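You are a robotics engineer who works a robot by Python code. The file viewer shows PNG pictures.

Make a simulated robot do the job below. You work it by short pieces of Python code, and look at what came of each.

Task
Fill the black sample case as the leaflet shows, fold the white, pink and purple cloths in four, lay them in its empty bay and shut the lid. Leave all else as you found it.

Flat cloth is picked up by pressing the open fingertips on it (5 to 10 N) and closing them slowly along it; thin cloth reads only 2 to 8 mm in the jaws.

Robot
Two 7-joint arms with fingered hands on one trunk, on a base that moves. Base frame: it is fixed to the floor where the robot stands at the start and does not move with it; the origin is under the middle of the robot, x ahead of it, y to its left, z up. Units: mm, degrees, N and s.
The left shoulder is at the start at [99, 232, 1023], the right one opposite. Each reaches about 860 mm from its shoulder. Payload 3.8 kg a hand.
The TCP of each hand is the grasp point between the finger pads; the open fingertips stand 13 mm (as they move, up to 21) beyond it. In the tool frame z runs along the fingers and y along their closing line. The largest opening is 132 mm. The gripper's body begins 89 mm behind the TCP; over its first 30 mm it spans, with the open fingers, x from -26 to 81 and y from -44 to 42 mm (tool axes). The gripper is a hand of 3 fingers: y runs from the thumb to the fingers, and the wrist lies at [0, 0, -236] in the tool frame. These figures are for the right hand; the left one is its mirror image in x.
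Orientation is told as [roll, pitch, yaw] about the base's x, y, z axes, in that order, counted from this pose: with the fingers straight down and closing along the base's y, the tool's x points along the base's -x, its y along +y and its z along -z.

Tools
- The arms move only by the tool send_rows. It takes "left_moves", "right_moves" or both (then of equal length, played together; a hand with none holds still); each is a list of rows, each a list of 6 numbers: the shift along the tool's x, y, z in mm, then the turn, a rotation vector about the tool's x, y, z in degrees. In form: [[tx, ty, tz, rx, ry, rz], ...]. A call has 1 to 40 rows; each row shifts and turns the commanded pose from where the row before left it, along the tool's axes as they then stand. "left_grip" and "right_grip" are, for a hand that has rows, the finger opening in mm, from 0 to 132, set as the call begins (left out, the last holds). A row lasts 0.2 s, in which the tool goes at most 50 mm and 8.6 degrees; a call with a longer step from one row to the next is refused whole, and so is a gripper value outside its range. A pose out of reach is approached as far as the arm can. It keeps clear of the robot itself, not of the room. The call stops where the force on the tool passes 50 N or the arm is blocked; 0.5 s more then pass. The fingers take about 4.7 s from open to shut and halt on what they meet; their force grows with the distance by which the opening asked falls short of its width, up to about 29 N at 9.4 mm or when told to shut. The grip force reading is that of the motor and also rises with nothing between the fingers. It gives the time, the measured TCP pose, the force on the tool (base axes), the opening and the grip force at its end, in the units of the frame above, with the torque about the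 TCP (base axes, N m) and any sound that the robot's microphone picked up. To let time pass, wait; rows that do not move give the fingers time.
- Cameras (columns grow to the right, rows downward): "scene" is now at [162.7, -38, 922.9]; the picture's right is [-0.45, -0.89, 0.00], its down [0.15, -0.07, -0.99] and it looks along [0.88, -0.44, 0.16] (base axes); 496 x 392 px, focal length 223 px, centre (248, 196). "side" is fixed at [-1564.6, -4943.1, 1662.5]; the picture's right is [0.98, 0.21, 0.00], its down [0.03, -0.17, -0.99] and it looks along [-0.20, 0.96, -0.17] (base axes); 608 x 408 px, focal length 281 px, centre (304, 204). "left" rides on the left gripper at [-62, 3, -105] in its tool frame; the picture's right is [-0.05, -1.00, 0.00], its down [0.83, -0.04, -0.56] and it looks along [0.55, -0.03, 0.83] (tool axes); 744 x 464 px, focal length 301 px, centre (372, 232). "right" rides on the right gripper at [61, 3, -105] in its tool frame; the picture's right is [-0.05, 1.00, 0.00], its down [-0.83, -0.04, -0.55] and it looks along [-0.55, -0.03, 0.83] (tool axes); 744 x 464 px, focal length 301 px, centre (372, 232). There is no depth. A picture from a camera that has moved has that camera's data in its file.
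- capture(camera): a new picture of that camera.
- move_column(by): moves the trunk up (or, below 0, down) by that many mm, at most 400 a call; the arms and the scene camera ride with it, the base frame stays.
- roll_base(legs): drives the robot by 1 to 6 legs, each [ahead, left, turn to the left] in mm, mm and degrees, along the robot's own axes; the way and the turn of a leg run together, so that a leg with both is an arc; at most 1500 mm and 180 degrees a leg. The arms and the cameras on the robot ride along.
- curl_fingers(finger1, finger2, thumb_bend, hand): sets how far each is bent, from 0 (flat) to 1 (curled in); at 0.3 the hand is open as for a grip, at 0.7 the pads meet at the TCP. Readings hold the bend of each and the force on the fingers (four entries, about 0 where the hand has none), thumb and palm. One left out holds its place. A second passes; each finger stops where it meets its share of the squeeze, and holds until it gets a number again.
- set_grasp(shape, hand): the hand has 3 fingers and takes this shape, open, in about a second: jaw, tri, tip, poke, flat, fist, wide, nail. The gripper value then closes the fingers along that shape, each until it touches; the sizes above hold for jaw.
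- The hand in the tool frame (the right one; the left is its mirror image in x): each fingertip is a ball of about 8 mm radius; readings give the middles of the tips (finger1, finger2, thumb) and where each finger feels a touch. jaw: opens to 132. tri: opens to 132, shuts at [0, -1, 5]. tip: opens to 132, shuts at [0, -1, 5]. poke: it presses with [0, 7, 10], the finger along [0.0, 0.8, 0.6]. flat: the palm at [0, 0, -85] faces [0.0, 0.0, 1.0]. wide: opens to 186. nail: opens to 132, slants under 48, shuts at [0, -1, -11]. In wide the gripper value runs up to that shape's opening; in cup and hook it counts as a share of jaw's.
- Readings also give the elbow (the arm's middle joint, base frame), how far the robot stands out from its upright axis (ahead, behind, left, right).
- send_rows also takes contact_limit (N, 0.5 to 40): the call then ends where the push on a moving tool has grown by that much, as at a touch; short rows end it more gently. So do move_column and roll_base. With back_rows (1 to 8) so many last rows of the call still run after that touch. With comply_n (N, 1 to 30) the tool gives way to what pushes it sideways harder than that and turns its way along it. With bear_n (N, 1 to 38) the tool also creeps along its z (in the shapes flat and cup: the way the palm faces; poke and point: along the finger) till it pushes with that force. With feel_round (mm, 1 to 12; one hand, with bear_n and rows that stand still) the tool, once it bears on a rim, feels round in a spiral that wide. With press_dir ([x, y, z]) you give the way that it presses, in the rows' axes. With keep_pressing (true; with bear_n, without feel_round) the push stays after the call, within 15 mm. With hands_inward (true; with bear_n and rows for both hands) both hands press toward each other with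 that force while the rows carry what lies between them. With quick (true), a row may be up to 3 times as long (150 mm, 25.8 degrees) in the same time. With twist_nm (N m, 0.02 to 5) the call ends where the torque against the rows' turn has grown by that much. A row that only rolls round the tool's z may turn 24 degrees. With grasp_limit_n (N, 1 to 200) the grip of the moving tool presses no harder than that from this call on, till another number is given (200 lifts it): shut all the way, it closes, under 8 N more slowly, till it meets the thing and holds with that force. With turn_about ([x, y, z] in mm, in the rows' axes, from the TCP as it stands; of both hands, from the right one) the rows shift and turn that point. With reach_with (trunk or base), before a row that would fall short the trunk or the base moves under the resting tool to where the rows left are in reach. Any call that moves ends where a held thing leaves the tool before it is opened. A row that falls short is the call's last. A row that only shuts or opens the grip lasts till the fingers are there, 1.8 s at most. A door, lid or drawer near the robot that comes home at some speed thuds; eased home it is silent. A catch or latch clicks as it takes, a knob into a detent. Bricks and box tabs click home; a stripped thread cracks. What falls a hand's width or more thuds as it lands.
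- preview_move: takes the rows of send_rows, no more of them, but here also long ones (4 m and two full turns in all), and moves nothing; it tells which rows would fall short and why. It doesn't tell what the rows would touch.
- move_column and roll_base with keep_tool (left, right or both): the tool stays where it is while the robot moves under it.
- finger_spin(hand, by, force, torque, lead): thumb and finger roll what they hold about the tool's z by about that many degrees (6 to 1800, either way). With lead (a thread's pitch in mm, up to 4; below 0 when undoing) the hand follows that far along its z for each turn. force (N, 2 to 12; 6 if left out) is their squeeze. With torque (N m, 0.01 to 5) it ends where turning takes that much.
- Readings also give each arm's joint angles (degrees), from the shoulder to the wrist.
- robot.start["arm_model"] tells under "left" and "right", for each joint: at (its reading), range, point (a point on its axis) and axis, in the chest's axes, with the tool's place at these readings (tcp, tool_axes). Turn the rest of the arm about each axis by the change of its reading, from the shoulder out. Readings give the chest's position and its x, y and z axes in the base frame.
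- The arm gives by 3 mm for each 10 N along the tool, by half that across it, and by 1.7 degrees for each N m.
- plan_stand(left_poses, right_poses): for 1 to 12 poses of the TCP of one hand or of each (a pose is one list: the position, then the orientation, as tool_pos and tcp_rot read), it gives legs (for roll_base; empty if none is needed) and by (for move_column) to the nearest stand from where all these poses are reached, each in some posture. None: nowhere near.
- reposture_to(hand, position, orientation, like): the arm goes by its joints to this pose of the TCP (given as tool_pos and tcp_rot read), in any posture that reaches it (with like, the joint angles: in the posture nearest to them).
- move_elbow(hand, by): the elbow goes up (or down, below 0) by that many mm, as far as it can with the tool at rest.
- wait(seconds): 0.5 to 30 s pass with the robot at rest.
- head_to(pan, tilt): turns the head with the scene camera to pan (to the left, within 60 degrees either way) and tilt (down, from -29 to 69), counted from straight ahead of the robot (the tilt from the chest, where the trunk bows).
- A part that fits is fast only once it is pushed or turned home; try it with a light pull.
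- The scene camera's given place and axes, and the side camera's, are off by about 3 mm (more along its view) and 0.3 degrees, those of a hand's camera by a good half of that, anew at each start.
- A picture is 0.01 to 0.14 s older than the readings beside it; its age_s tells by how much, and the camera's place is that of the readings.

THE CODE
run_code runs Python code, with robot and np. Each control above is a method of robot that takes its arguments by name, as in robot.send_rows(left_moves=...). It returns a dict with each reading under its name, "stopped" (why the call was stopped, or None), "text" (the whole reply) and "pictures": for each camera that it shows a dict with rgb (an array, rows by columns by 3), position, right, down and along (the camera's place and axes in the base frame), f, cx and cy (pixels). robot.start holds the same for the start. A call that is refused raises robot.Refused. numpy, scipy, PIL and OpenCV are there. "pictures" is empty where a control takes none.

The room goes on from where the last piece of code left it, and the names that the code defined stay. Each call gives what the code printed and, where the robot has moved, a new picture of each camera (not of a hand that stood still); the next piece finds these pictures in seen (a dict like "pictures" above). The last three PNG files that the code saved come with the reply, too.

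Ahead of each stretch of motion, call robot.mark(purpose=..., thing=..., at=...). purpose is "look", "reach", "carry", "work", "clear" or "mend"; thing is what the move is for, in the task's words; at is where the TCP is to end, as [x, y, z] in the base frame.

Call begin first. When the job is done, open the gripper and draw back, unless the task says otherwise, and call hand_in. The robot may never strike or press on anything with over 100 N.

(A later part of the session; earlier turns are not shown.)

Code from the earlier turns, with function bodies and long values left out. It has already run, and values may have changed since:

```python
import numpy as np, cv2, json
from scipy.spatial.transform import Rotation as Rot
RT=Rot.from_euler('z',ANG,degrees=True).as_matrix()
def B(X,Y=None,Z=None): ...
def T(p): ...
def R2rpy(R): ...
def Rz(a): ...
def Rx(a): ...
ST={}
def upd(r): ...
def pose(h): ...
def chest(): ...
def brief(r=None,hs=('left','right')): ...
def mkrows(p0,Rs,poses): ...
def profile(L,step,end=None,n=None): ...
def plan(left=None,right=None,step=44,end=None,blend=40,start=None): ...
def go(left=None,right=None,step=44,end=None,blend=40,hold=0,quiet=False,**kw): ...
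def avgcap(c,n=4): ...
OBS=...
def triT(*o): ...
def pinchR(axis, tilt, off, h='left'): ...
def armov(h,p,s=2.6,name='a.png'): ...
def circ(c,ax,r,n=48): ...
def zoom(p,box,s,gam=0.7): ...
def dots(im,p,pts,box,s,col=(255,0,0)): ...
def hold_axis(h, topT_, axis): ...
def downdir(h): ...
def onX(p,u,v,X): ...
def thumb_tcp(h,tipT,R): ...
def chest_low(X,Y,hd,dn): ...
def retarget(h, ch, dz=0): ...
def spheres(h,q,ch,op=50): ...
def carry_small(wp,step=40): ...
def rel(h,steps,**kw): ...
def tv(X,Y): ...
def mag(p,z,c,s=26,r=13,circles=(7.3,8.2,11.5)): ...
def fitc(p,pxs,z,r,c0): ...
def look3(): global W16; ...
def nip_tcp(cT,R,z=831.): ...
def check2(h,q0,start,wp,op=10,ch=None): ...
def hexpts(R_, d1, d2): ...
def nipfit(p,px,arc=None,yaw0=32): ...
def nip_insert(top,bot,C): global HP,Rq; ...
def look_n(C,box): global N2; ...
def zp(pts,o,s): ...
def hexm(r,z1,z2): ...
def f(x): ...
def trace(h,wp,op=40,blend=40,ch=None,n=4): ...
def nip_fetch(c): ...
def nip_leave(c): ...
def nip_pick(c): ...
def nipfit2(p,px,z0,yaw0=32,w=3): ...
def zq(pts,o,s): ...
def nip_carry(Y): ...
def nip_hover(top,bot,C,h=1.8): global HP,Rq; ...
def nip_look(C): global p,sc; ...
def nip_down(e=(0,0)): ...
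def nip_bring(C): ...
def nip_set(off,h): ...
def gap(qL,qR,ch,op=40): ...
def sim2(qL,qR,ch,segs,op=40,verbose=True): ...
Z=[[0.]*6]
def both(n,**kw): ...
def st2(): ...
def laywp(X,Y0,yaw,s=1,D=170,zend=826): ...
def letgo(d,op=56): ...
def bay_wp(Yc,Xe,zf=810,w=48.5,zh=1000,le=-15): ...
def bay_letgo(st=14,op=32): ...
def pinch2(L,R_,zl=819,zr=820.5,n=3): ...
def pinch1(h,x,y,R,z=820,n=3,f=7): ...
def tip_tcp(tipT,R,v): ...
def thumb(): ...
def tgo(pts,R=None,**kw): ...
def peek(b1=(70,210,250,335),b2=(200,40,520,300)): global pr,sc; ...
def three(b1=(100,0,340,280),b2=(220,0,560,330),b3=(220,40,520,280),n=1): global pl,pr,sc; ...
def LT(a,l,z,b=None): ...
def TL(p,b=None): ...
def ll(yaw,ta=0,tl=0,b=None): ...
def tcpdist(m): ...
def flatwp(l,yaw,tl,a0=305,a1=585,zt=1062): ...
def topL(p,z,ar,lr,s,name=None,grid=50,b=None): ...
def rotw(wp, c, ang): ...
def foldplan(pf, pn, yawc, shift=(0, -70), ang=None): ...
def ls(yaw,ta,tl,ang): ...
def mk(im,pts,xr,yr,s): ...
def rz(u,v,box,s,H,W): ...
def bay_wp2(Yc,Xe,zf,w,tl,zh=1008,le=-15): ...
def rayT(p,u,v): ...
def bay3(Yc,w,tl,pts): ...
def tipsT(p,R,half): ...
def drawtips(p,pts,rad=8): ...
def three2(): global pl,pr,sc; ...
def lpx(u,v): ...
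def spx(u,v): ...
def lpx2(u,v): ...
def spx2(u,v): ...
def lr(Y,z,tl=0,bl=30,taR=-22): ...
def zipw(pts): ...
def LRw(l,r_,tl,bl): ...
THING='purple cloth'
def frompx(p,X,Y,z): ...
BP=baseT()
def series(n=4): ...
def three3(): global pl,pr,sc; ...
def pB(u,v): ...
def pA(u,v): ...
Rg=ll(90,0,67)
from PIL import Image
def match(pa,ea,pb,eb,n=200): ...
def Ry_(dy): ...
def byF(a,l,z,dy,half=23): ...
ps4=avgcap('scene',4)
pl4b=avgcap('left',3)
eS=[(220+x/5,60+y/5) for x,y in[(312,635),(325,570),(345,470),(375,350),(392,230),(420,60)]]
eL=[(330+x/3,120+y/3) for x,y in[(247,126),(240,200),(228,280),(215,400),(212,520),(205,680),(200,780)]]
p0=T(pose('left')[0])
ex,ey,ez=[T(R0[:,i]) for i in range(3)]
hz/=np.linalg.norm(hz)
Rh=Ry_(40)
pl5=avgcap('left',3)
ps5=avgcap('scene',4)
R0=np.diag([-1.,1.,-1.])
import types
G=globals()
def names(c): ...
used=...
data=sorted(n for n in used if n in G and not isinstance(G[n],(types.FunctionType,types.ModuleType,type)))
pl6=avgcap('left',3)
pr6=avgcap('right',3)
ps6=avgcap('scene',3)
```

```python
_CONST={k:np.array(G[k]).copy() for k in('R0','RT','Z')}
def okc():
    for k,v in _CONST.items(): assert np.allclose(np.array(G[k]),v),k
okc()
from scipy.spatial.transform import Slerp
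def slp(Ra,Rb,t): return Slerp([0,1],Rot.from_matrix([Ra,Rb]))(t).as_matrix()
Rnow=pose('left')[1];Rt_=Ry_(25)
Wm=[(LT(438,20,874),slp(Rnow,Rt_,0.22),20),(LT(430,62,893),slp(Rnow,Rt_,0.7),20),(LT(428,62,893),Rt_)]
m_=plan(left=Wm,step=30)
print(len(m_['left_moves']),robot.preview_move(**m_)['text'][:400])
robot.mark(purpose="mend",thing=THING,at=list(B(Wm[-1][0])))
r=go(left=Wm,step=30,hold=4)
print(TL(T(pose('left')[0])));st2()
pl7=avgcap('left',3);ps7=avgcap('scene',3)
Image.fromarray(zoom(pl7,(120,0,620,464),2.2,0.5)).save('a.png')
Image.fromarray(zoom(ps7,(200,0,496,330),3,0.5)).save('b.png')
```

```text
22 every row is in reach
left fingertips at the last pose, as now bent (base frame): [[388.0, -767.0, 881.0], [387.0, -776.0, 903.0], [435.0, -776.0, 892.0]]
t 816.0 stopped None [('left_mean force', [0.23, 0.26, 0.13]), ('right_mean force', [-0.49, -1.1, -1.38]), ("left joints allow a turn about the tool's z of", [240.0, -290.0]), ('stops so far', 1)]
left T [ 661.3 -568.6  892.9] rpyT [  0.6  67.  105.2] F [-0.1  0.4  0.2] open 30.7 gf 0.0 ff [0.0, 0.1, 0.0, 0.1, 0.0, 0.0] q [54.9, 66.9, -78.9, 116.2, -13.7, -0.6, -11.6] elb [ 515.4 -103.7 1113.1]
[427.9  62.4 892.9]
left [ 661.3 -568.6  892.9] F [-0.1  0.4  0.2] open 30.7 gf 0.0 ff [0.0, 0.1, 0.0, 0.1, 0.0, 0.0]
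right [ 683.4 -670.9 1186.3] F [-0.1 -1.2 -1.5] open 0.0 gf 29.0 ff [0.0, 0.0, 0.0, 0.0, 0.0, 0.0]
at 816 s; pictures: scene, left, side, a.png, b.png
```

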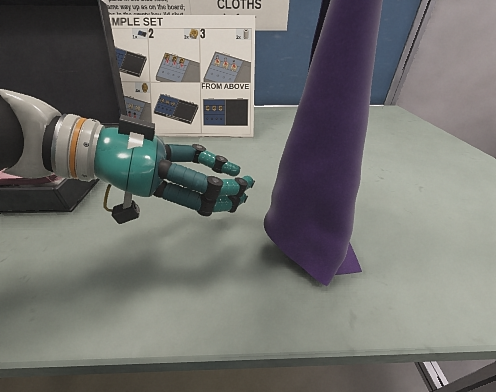

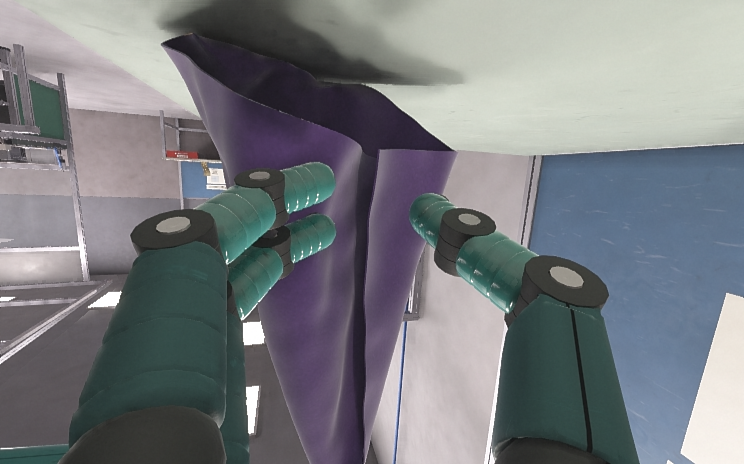

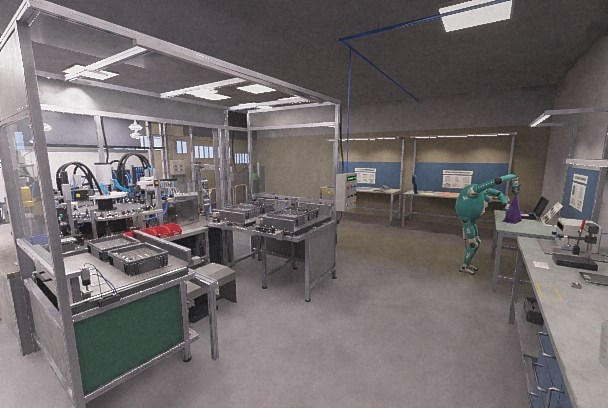

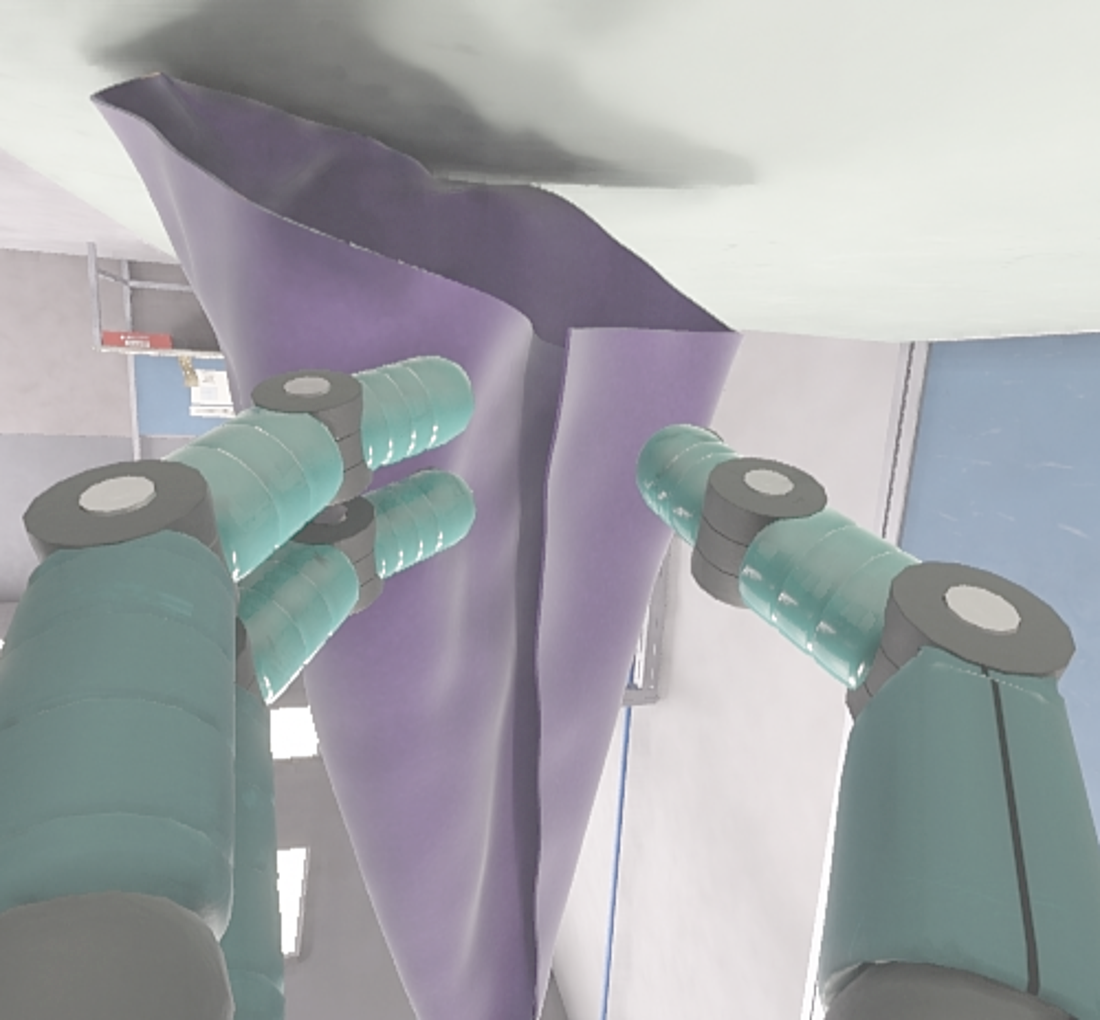

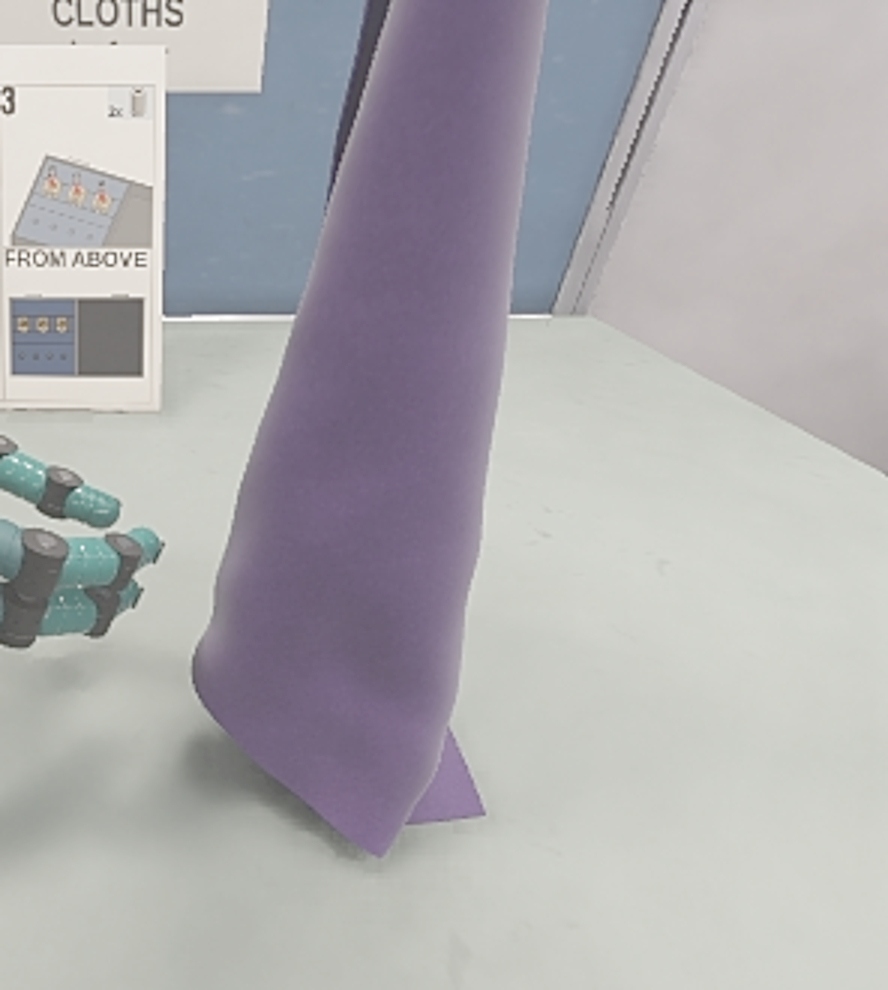

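```python
okc()
o_,d_=rayT(pl7,379,149);print([TL(o_+d_*s) for s in(170,185,200,215,230)])
o_,d_=rayT(pl7,368,230);print([TL(o_+d_*s) for s in(170,185,200,215,230)])
o_,d_=rayT(pl7,361,145);print([TL(o_+d_*s) for s in(170,185,200,215,230)])
Wm=[(LT(442,12,883),Ry_(36))]
robot.mark(purpose="reach",thing=THING,at=list(B(Wm[-1][0])))
r=go(left=Wm,step=12,hold=2)
print(TL(T(pose('left')[0])))
pl8=avgcap('left',3);ps8=avgcap('scene',3)
Image.fromarray(zoom(pl8,(220,80,520,380),3.4,0.5)).save('a.png')
Image.fromarray(zoom(ps8,(220,60,380,260),5,0.5)).save('b.png')
```

```text
[array([450.7,  19.7, 862.3]), array([457.5,   6.4, 861. ]), array([464.3,  -6.9, 859.8]), array([471.1, -20.3, 858.5]), array([477.8, -33.6, 857.2])]
[array([446.3,  19.9, 907. ]), array([452.7,   6.6, 909.7]), array([459.1,  -6.7, 912.4]), array([465.5, -20. , 915. ]), array([472. , -33.3, 917.7])]
[array([441.7,  15.6, 860.7]), array([447.7,   1.9, 859.3]), array([453.7, -11.8, 857.9]), array([459.7, -25.4, 856.5]), array([465.7, -39.1, 855.1])]
t 818.1 stopped None [('left_mean force', [0.0, 0.35, 0.16]), ('right_mean force', [-0.41, -1.2, -1.39]), ("left joints allow a turn about the tool's z of", [230.0, -300.0]), ('stops so far', 1)]
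left T [ 666.5 -619.8  882.8] rpyT [  0.  67. 116.] F [-0.2  0.2  0.4] open 30.7 gf 0.1 ff [0.1, 0.0, 0.1, 0.0, 0.1, 0.0] q [55.1, 56.4, -79.9, 118.7, -12.2, -23.5, -11.4] elb [ 535.8 -145.1 1075. ]
[441.9  12.9 882.8]
at 819 s; pictures: scene, left, side, a.png, b.png
```

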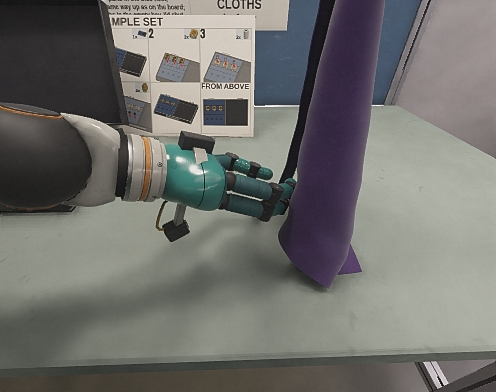

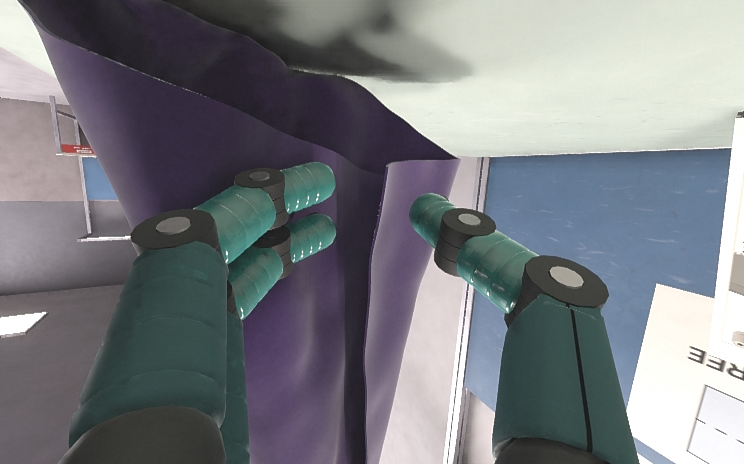

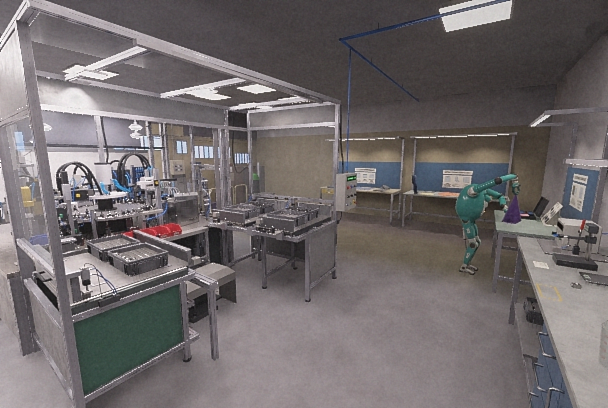

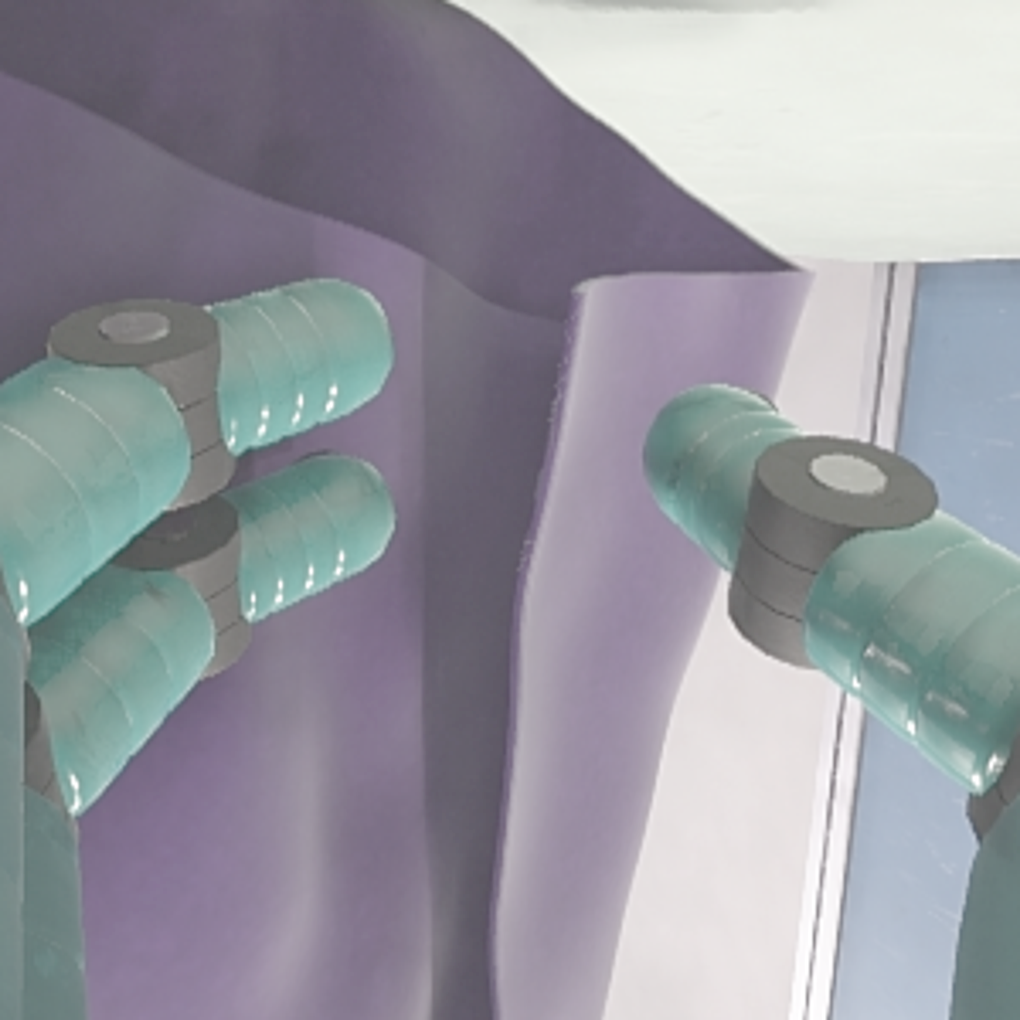

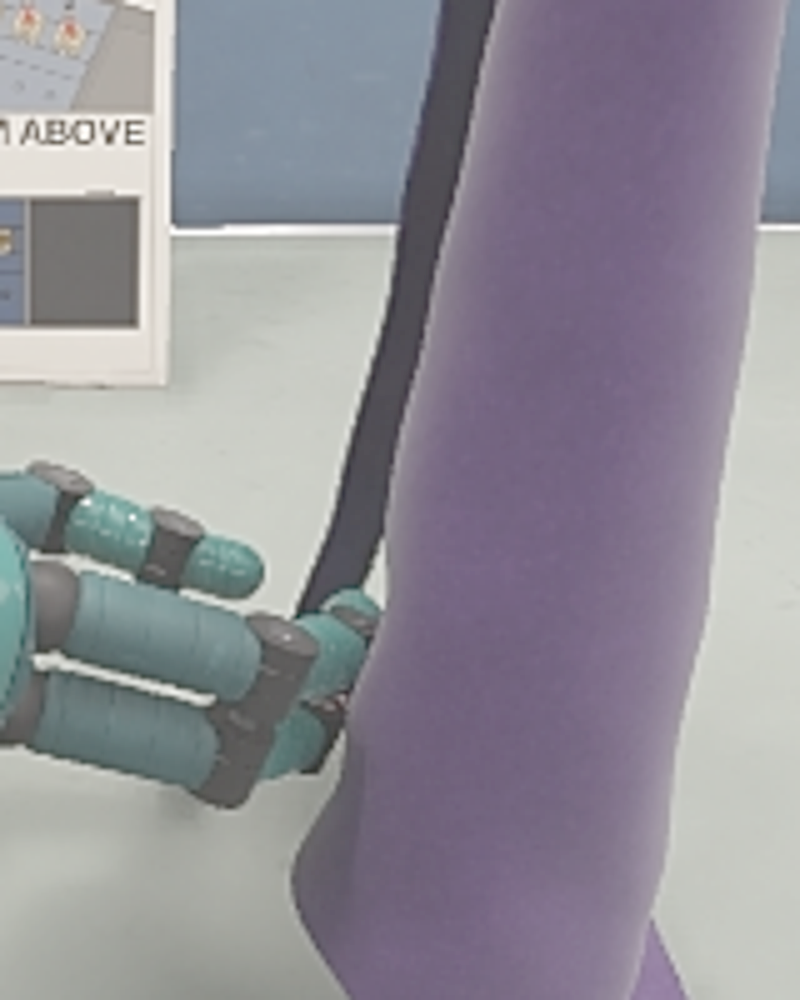

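```python
eS=[(220+x/5,60+y/5) for x,y in[(297,612),(315,560),(335,505),(355,420),(385,320)]]
eL=[(220+x/3.4,80+y/3.4) for x,y in[(578,292),(562,400),(540,500),(522,590),(513,700),(500,850),(495,1000)]]
match(ps8,eS,pl8,eL)
print([TL(x) for x in tipsT(T(pose('left')[0]),pose('left')[1],23)])
Xc,ec=triT((pl7,379,149),(pl8,390,165.8));print(TL(Xc),ec)
Xc,ec=triT((pl7,455.5,151),(pl8,458.5,159.5));print(TL(Xc),ec)
```

```text
(279.4, 182.4) [453.3   4.1 883.8] [0.1, 0.1] [381.6 214.3]
(283.0, 172.0) [452.6   0.8 901.3] [0.1, 0.1] [374.1 250.7]
(287.0, 161.0) [454.7  -2.8 916.9] [0.1, 0.1] [371.4 279.4]
(291.0, 144.0) [455.5  -5.2 940.2] [0.1, 0.1] [367.8 320.9]
(297.0, 124.0) [458.8  -9.4 964.1] [0.1, 0.1] [366.2 356.8]
[array([428.8,  -8.2, 891.9]), array([423.3,  -0.6, 869.8]), array([463.2,  22.7, 880.8])]
[461.   -0.8 861.2] [0.8, 0.8]
[542.4 -24.7 853.6] [0.3, 0.3]
at 819 s; pictures: none, as the robot has not moved
```

```python
okc()
Wm=[(LT(451,1,882),Ry_(36),5),(LT(463,-7,881),Ry_(36))]
m_=plan(left=Wm,step=8);print(np.sum(m_['left_moves'],0))
assert np.abs(np.sum(m_['left_moves'],0)[3:]).max()<3
robot.mark(purpose="reach",thing=THING,at=list(B(Wm[-1][0])))
r=go(left=Wm,step=8,hold=1)
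print(TL(T(pose('left')[0])))
pl9=avgcap('left',3);ps9=avgcap('scene',3)
Image.fromarray(zoom(pl9,(220,80,520,380),3.4,0.5)).save('a.png')
Image.fromarray(zoom(ps9,(220,60,380,260),5,0.5)).save('b.png')
```

```text
[ 9.5 -5.3 26.9 -0.1 -0.   0. ]
t 820.0 stopped None [("left joints allow a turn about the tool's z of", [240.0, -290.0]), ('stops so far', 1)]
left T [ 684.2 -644.2  881.4] rpyT [  0.  67. 116.] F [-0.2  0.   0.2] open 30.7 gf 0.2 ff [0.0, 0.0, 0.1, 0.1, 0.0, 0.1] q [58.3, 52.1, -80.8, 113.7, -9.9, -22.9, -11.7] elb [ 550.5 -169.4 1072.9]
[463.7  -7.9 881.4]
at 821 s; pictures: scene, left, side, a.png, b.png
```

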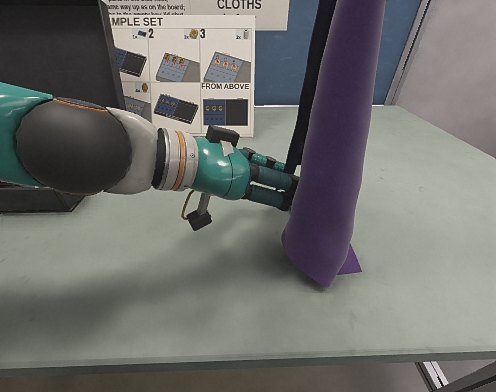

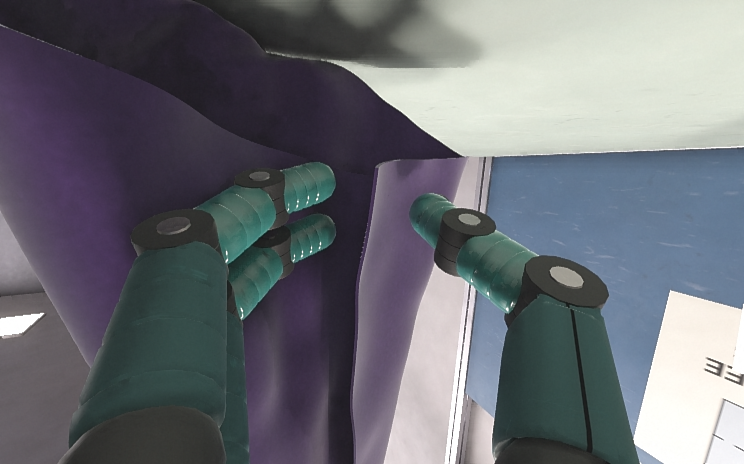

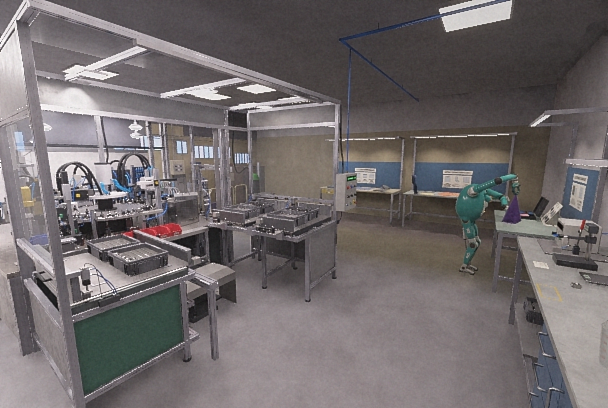

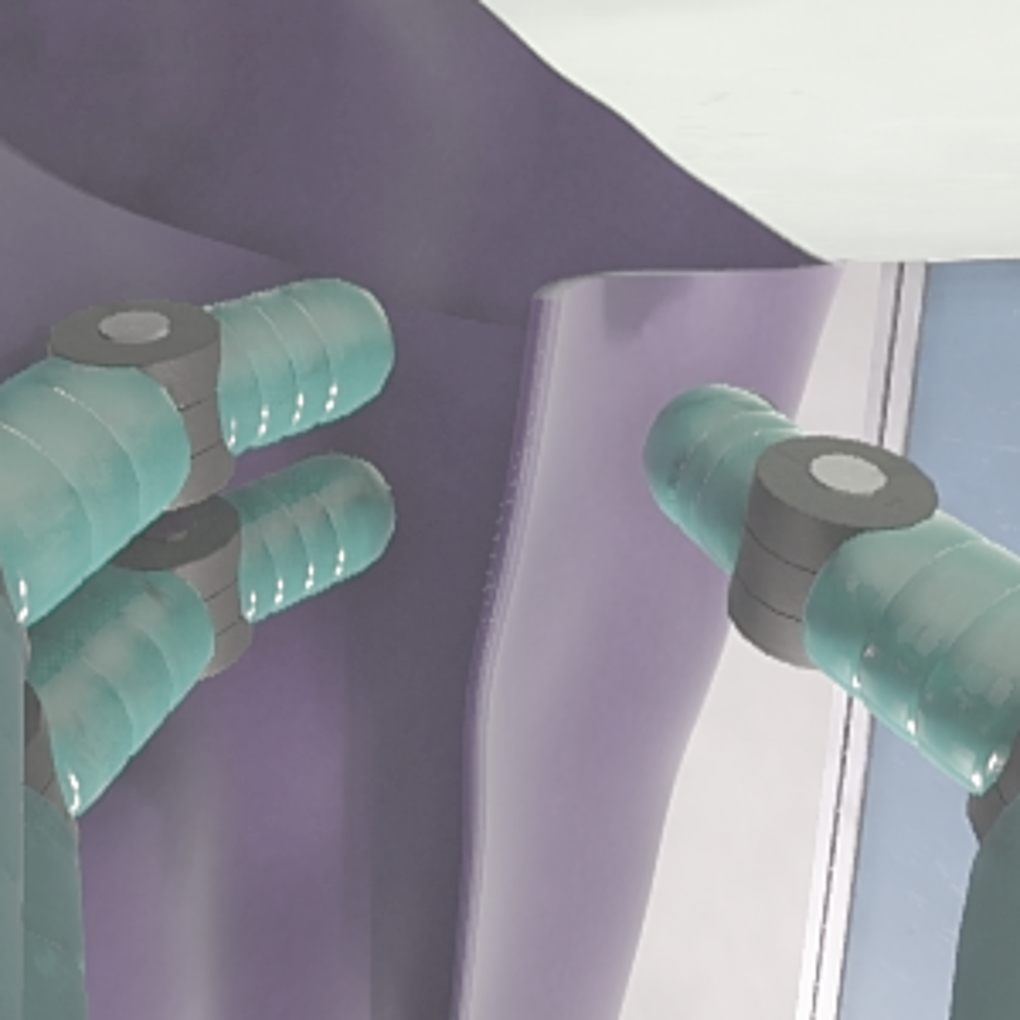

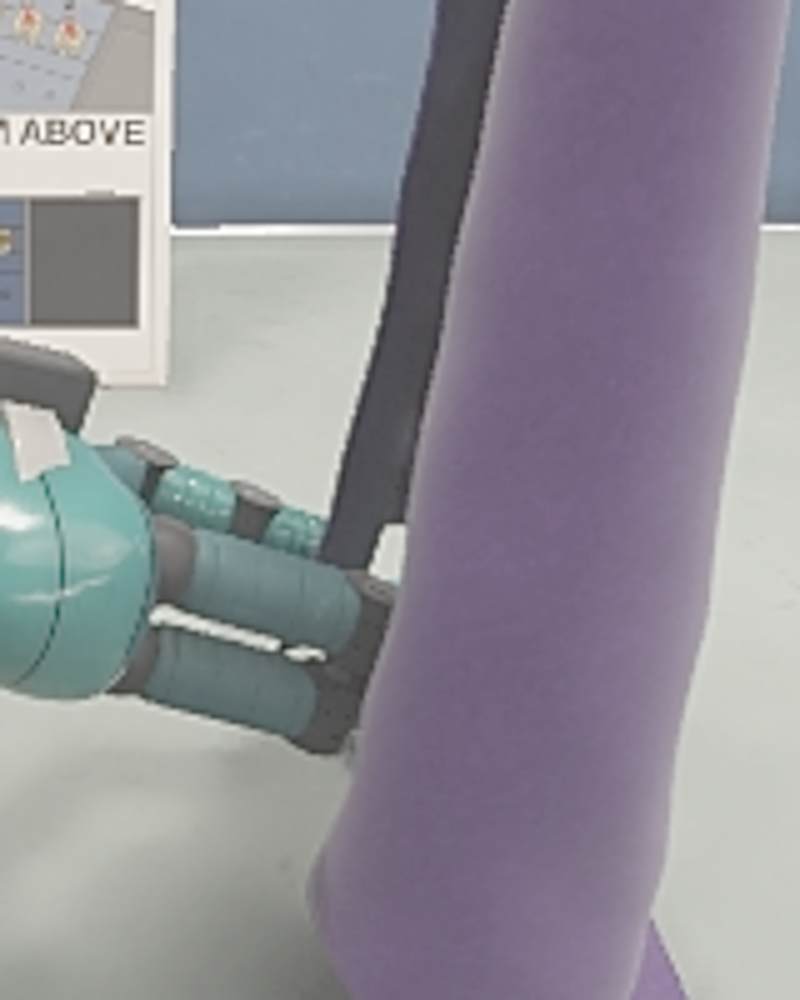

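```python
okc()
eS=[(220+x/5,60+y/5) for x,y in[(320,555),(333,500),(352,420),(380,320)]]
eL=[(220+x/3.4,80+y/3.4) for x,y in[(533,297),(518,400),(500,520),(480,630),(468,720),(460,850),(452,1000)]]
match(ps9,eS,pl9,eL)
pL_,RL_=pose('left')
best_=min((triT((ps9,*eS[0]),(pl9,np.interp(v,np.array(eL)[:,1],np.array(eL)[:,0]),v)) for v in np.arange(167,370,1.)),key=lambda q:q[1][0])
inTool=RL_.T@(B(best_[0])-pL_);print(inTool)
```

```text
(284.0, 171.0) [452.4  -0.3 903. ] [0.0, 0.0] [359.6 276.9]
(286.6, 160.0) [452.7  -2.  919.3] [0.0, 0.0] [356.2 315.2]
(290.4, 144.0) [453.9  -4.3 940.8] [0.0, 0.0] [353.7 360.8]
(296.0, 124.0) [462.8 -11.9 959.4] [4.5, 4.5] [352.9 374.1]
[ 14.9   4.7 -20.3]
at 821 s; pictures: none, as the robot has not moved
```

```python
okc()
robot.mark(purpose="work",thing=THING,at=list(pose('left')[0]))
r=upd(robot.send_rows(left_moves=Z*1,left_grip=0))
st2();print(ST['left_fingertips'],r['stopped'])
pl10=avgcap('left',3)
Image.fromarray(zoom(pl10,(220,80,520,380),3.4,0.5)).save('a.png')
print(OBS)
```

```text
left [ 684.2 -643.4  880.9] F [1.6 0.5 0. ] open 0.0 gf 29.2 ff [0.0, 0.0, 0.1, 0.0, 0.0, 0.1]
right [ 683.6 -670.6 1186. ] F [ 0.  -1.4 -1.5] open 0.0 gf 28.9 ff [0.0, 0.0, 0.1, 0.0, 0.0, 0.0]
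[[-12.6, -0.4, 4.2], [12.2, 1.4, 4.9], [0.3, -3.8, 3.7]] None
{'lid': (array([1021.,  -70.,  972.]), array([ 15., 220., 123.]), array([[ 0.9,  0. ,  0.3],
       [ 0. ,  1. ,  0. ],
       [-0.3,  0. ,  0.9]])), 'tab': (array([1067.,  -68., 1101.]), array([ 5., 32., 16.]), array([[ 0.9,  0. ,  0.3],
       [ 0. ,  1. ,  0. ],
       [-0.3,  0. ,  0.9]])), 'wall': (array([1465.,    0., 1000.]), array([ 100., 3000., 1500.]), array([[1., 0., 0.],
       [0., 1., 0.],
       [0., 0., 1.]])), 'post': (array([1315.,  292., 1200.]), array([  28.,   24., 1200.]), array([[1., 0., 0.],
       [0., 1., 0.],
       [0., 0., 1.]])), 'panel': (array([1320., -430., 1100.]), array([ 20., 720., 320.]), array([[1., 0., 0.],
       [0., 1., 0.],
       [0., 0., 1.]])), 'leaflet': (array([1110., -400.,  940.]), array([100., 215., 133.]), array([[1., 0., 0.],
       [0., 1., 0.],
       [0., 0., 1.]])), 'table': (array([ 890., -421.,  790.]), array([395., 743.,  10.]), array([[1., 0., 0.],
       [0., 1., 0.],
       [0., 0., 1.]])), 'front': (array([711., -68., 830.]), array([  3., 217.,  25.]), array([[1., 0., 0.],
       [0., 1., 0.],
       [0., 0., 1.]])), 'rwall': (array([ 834., -285.,  830.]), array([124.,   3.,  25.]), array([[1., 0., 0.],
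       [0., 1., 0.],
       [0., 0., 1.]])), 'nest': (array([834.,  42., 840.]), array([124., 108.,  36.]), array([[1., 0., 0.],
       [0., 1., 0.],
       [0., 0., 1.]]))}
at 823 s; pictures: scene, left, side, a.png
```

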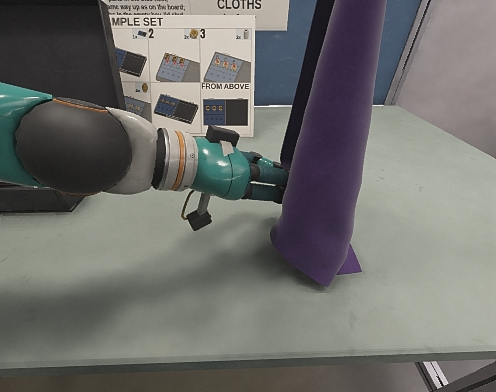

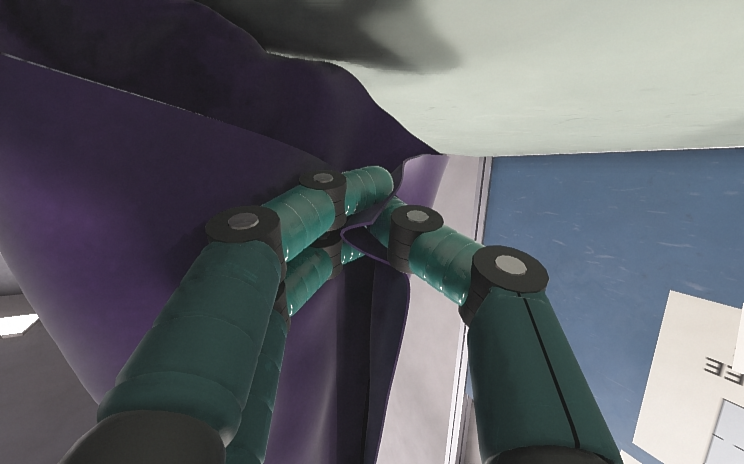

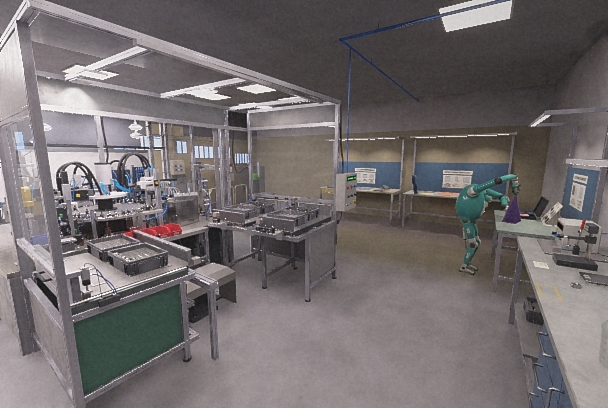

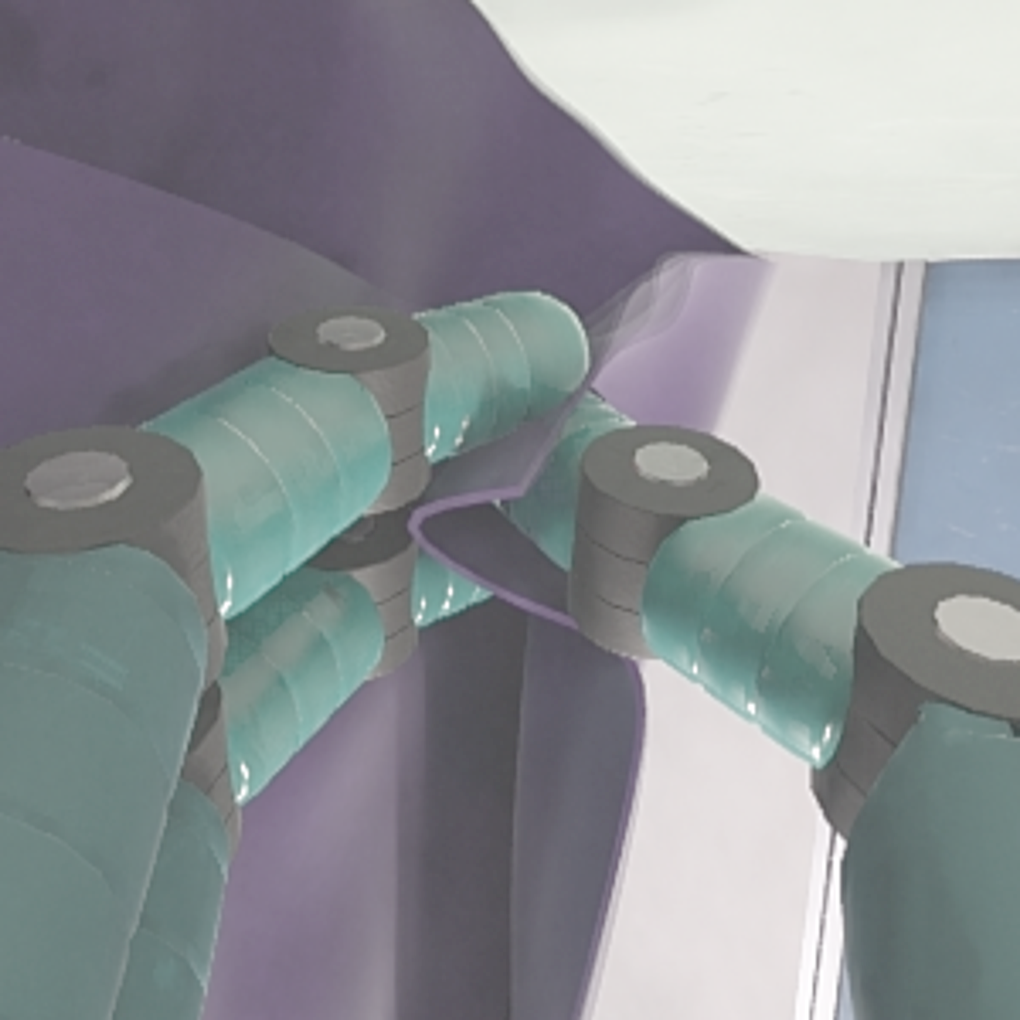

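```python
okc()
def swing(aN=318,lE=150,zE=1152,yawR=135,rad=291):
    WL=[];WR=[]
    pR0=TL(T(pose('right')[0]));pL0=TL(T(pose('left')[0]))
    for t,phi,th,rr,pr_ in[(0.15,112,-72,297,(455,-36,1186)),(0.35,88,-53,290,(425,-36,1184)),(0.55,60,-34,286,(385,-10,1176)),(0.78,28,-14,286,(342,60,1163)),(1,0,0,rad,(aN,lE,zE))]:
        c=np.cos(np.radians(th));dv=rr*np.array([c*np.cos(np.radians(phi)),c*np.sin(np.radians(phi)),np.sin(np.radians(th))])
        pr_=np.array(pr_,float);tilt=-15+82*(-th/90)
        WL.append((LT(*(pr_+dv)),ls(0,tilt,0,phi+BP[2]),30));WR.append((LT(*pr_),ll(135+(yawR-135)*t,-12*(1-t),-6*(1-t)),30))
    return WL,WR
WL,WR=swing()
print([TL(w[0]).round() for w in WL])
qL,qR=sim2(ST['left_joint angles'],ST['right_joint angles'],chest(),[([a],[b]) for a,b in zip([w[:2] for w in WL],[w[:2] for w in WR])],10)
segs=[([(LT(609,l,z),ll(0,-15,tl))],[(LT(318,l,z),ll(135,0,tl))]) for l,z,tl in[(70,1060,0),(-25,975,0),(60,900,8),(130,832,12)]]
sim2(qL,qR,chest(),segs,10)
print(tcpdist(plan(WL,WR,step=30)))
```

```text
[array([421.,  49., 904.]), array([431., 138., 952.]), array([ 504.,  195., 1016.]), array([ 587.,  190., 1094.]), array([ 609.,  150., 1152.])]
gap (227, 'palm', 'fing')
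   l err 0 mg 24 (55, 'table', 'cam') q [  93   63 -112  120   13   -8  -18] elb [ 574 -168 1236]
   r err 0 mg 25 (332, 'leaflet', 'fing') q [119  48 -76  91 -70  90  26] elb [ 461 -927 1363]
gap (221, 'palm', 'fing')
   l err 0 mg 0 (90, 'table', 'fing') q [ 127   56 -147  106    4   31  -14] elb [ 555 -236 1373]
   r err 0 mg 24 (345, 'leaflet', 'fing') q [120  49 -76  95 -67  91  29] elb [ 457 -929 1368]
gap (208, 'palm', 'fing')
   l err 0 mg 0 (142, 'table', 'fing') q [ 130   46 -147   79  -13   62  -21] elb [ 561 -292 1385]
   r err 0 mg 24 (361, 'table', 'fing') q [122  46 -76  99 -64  91  36] elb [ 463 -911 1373]
gap (111, 'fore', 'fore')
   l err 0 mg 1 (150, 'leaflet', 'cam') q [ 130   35 -143   57  -26   73  -45] elb [ 564 -351 1384]
   r err 0 mg 24 (349, 'table', 'fing') q [125  34 -76  95 -61  90  44] elb [ 482 -846 1379]
gap (5, 'fore', 'fore')
   l err 0 mg 5 (150, 'leaflet', 'fing') q [ 137   37 -137   63  -34   64  -64] elb [ 541 -350 1416]
   r err 0 mg 25 (339, 'table', 'fing') q [128  18 -76  79 -60  90  45] elb [ 490 -751 1371]
gap (13, 'fore', 'fore')
   l err 0 mg 10 (142, 'leaflet', 'fing') q [ 131   26 -137   64  -34   54  -55] elb [ 556 -407 1379]
   r err 0 mg 27 (247, 'table', 'fing') q [118  30 -82 103 -67  80  51] elb [ 505 -834 1338]
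gap (46, 'fore', 'fore')
   l err 0 mg 10 (142, 'leaflet', 'cam') q [ 122   10 -136   51  -33   53  -48] elb [ 561 -482 1306]
   r err 0 mg 24 (162, 'table', 'fing') q [109  42 -90 120 -80  72  52] elb [ 495 -918 1299]
gap (64, 'fore', 'fore')
   l err 0 mg 9 (82, 'table', 'fing') q [ 116   23 -138   67  -36   34  -53] elb [ 595 -404 1296]
   r err 0 mg 27 (86, 'table', 'fing') q [107  18 -95 100 -82  74  55] elb [ 533 -794 1250]
gap (79, 'fore', 'fore')
   l err 0 mg 9 (14, 'table', 'fing') q [ 106   32 -136   68  -37   26  -63] elb [ 614 -345 1249]
   r err 0 mg 21 (17, 'table', 'fing') q [102  -2 -99  75 -82  76  50] elb [ 523 -701 1189]
[304, 301, 298, 295, 291, 287, 282, 278, 275, 272, 269, 265, 262, 260, 260, 261, 262, 261, 261, 261, 263, 267, 271, 276, 278, 277, 278, 281, 284, 288, 291]
at 823 s; pictures: none, as the robot has not moved
```

```python
okc()
from scipy.interpolate import CubicSpline,PchipInterpolator
def sync(WL,WR,step=30,end=None):
    # both hands pass their waypoints at the same moments
    K=len(WL);P={'left':[(T(pose('left')[0]),pose('left')[1])]+[w[:2] for w in WL],'right':[(T(pose('right')[0]),pose('right')[1])]+[w[:2] for w in WR]}
    seg=[max(max(np.linalg.norm(np.array(P[h][i+1][0])-P[h][i][0]),np.degrees(Rot.from_matrix(P[h][i][1].T@P[h][i+1][1]).magnitude())*step/7.5) for h in P) for i in range(K)]
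    s=np.r_[0,np.cumsum(seg)];u=np.array(profile(s[-1],step,end))*s[-1];m={}
    for h in P:
        f=PchipInterpolator(s,np.array([w[0] for w in P[h]],float));sl=Slerp(s,Rot.from_matrix([w[1] for w in P[h]]))
        m[h+'_moves']=mkrows(pose(h)[0],pose(h)[1],[(B(f(x)),sl(min(x,s[-1])).as_matrix()) for x in u])
    return m
def swing(aN=318,lE=130,zE=1152,rad=291):
    WL=[];WR=[]
    for t,phi,th,rr,pr_ in[(0.15,110,-73,297,(455,-36,1186)),(0.35,82,-54,290,(425,-36,1184)),(0.55,54,-35,286,(385,-12,1176)),(0.78,25,-15,286,(342,50,1163)),(1,0,0,rad,(aN,lE,zE))]:
        c=np.cos(np.radians(th));dv=rr*np.array([c*np.cos(np.radians(phi)),c*np.sin(np.radians(phi)),np.sin(np.radians(th))])
        pr_=np.array(pr_,float);tilt=-15+82*(-th/90)
        WL.append((LT(*(pr_+dv)),RT@Rz(BP[2])@Rx(-6*t)@Rz(-BP[2])@RT.T@ls(0,tilt,0,phi+BP[2])));WR.append((LT(*pr_),ll(135,-12+7*t,-6-7*t)))
    return WL,WR
WL,WR=swing()
m_=sync(WL,WR,28);print(tcpdist(m_),np.abs(np.array(m_['left_moves'])).max(0))
print(robot.preview_move(**m_)['text'])
qL,qR=sim2(ST['left_joint angles'],ST['right_joint angles'],chest(),[([a],[b]) for a,b in zip(WL,WR)],10)
```

```text
[304, 301, 298, 295, 293, 292, 291, 289, 287, 286, 287, 286, 285, 285, 287, 287, 285, 283, 284, 288, 291] [ 8.1 15.5 24.3  4.9  5.   6.5]
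every row is in reach
left fingertips at the last pose, as now bent (base frame): [[613.0, -816.0, 1151.0], [594.0, -802.0, 1143.0], [600.0, -813.0, 1149.0]]
right fingertips at the last pose, as now bent (base frame): [[354.0, -666.0, 1151.0], [345.0, -643.0, 1149.0], [350.0, -654.0, 1152.0]]
gap (229, 'palm', 'fing')
   l err 0 mg 26 (54, 'table', 'cam') q [  91   63 -111  118    9   -4  -17] elb [ 575 -168 1228]
   r err 0 mg 27 (332, 'leaflet', 'fing') q [118  50 -76  93 -70  88  27] elb [ 458 -935 1361]
gap (224, 'palm', 'fing')
   l err 0 mg 7 (87, 'table', 'fing') q [ 120   56 -140   98   -1   39  -15] elb [ 569 -229 1344]
   r err 0 mg 27 (345, 'leaflet', 'fing') q [118  52 -74  99 -68  87  31] elb [ 449 -947 1362]
gap (217, 'palm', 'fing')
   l err 0 mg 7 (138, 'table', 'fing') q [ 123   44 -140   70  -14   67  -27] elb [ 579 -296 1356]
   r err 0 mg 29 (360, 'table', 'fing') q [119  51 -73 105 -66  84  38] elb [ 451 -941 1366]
gap (148, 'fore', 'palm')
   l err 0 mg 7 (134, 'leaflet', 'cam') q [ 127   36 -137   54  -25   74  -47] elb [ 573 -349 1369]
   r err 0 mg 31 (346, 'table', 'fing') q [121  43 -73 107 -66  80  48] elb [ 470 -897 1372]
gap (89, 'fore', 'fore')
   l err 0 mg 10 (149, 'leaflet', 'fing') q [ 135   39 -133   63  -33   63  -63] elb [ 545 -339 1411]
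   r err 0 mg 36 (335, 'table', 'fing') q [124  30 -74  99 -67  77  52] elb [ 489 -827 1372]
at 824 s; pictures: scene, side
```

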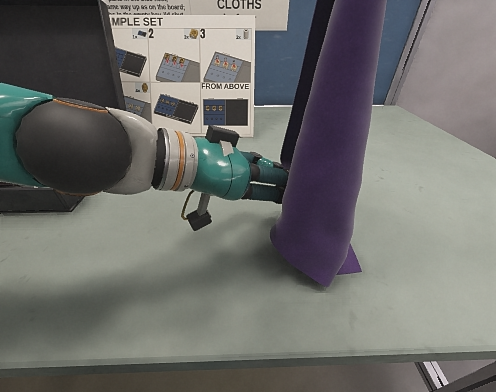

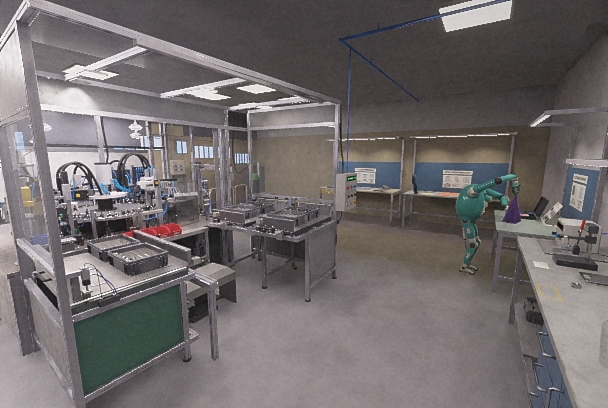

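```python
okc()
m_=sync(WL,WR,24)
robot.mark(purpose="work",thing=THING,at=list(B(WL[-1][0])))
r=upd(robot.send_rows(left_moves=m_['left_moves']+Z*3,right_moves=m_['right_moves']+Z*3))
brief(r)
print(TL(T(pose('left')[0])),TL(T(pose('right')[0])))
```

```text
t 830.4 stopped None [('left_mean force', [-0.76, 1.79, -0.7]), ('right_mean force', [0.08, -1.65, -1.25]), ("left joints allow a turn about the tool's z of", [120.0, -240.0]), ("right joints allow a turn about the tool's z of", [170.0, -230.0]), ('stops so far', 1)]
left T [ 853.5 -536.  1151.4] rpyT [ -6.  -14.9  -9. ] F [-1.9  1.5 -0.6] open 0.0 gf 29.4 ff [0.1, 0.0, 0.0, 0.1, 0.0, 0.1] q [128.3, 43.0, -117.3, 62.3, -48.0, 68.7, -57.0] elb [ 562.6 -317.  1386.9]
right T [ 564.4 -483.2 1153.4] rpyT [-12.8  -5.7 124.7] F [ 1.2 -1.6 -1.3] open 0.0 gf 29.3 ff [0.1, 0.1, 0.0, 0.0, 0.0, 0.0] q [124.1, 30.4, -73.6, 98.9, -66.6, 76.8, 52.7] elb [ 488.2 -827.5 1373. ]
[ 611.4  128.2 1151.4] [ 317.5  129.5 1153.4]
at 830 s; pictures: scene, right, left, side
```

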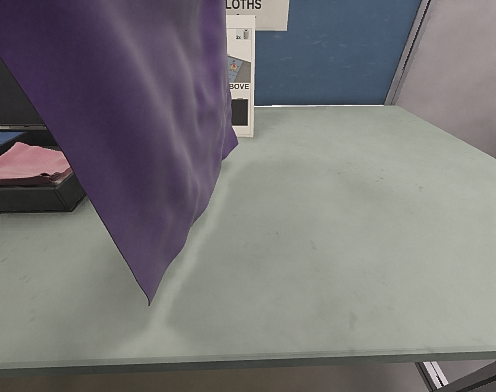

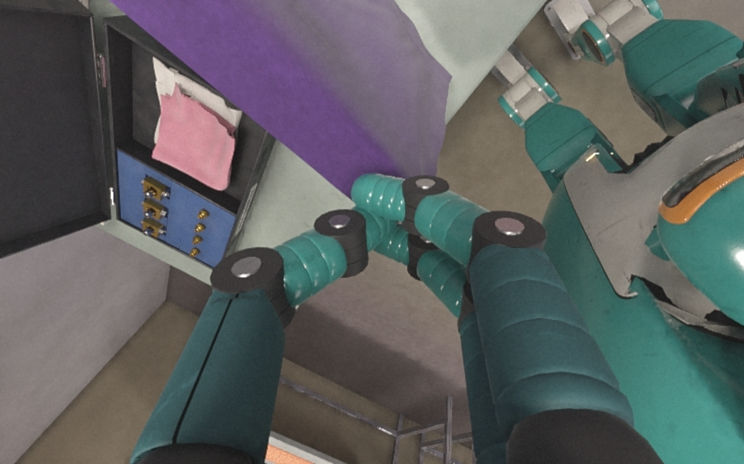

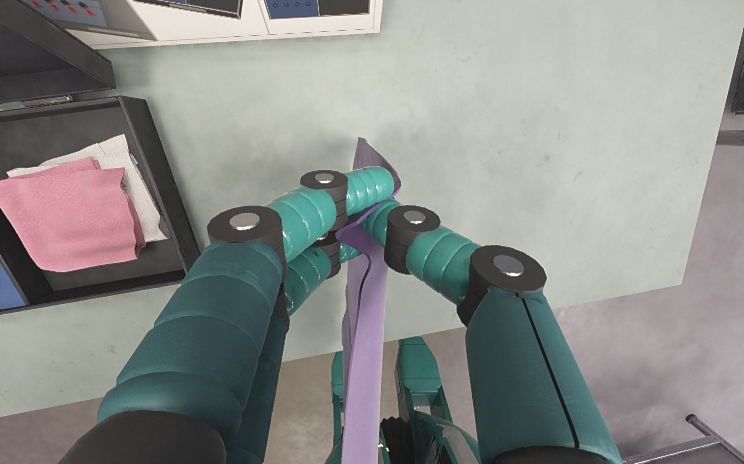

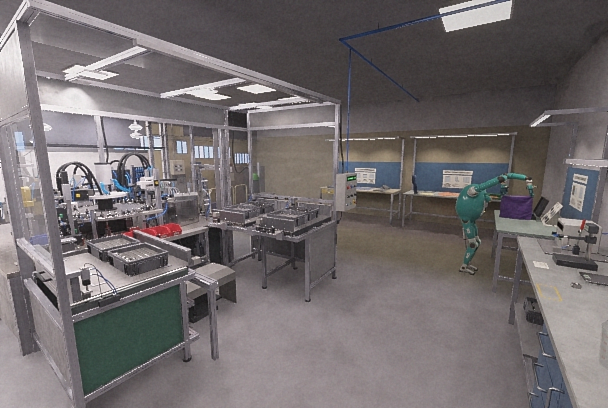

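```python
okc()
psA=avgcap('scene',3);plA=avgcap('left',3);prA=avgcap('right',3)
Image.fromarray(zoom(psA,(80,60,300,330),4,0.55)).save('a.png')
Image.fromarray(zoom(plA,(280,100,460,330),4.4,0.6)).save('b.png')
Image.fromarray(zoom(prA,(280,0,520,260),4,0.6)).save('c.png')
Xn,en=triT((psA,150,306),(prA,451,75));Xf,ef=triT((psA,237,143),(plA,359,137))
print(TL(Xn),en,TL(Xf),ef)
```

```text
[287.  123.3 838.1] [1.4, 1.4] [635.8 105.  852. ] [7.5, 7.5]
at 832 s; pictures: a.png, b.png, c.png
```

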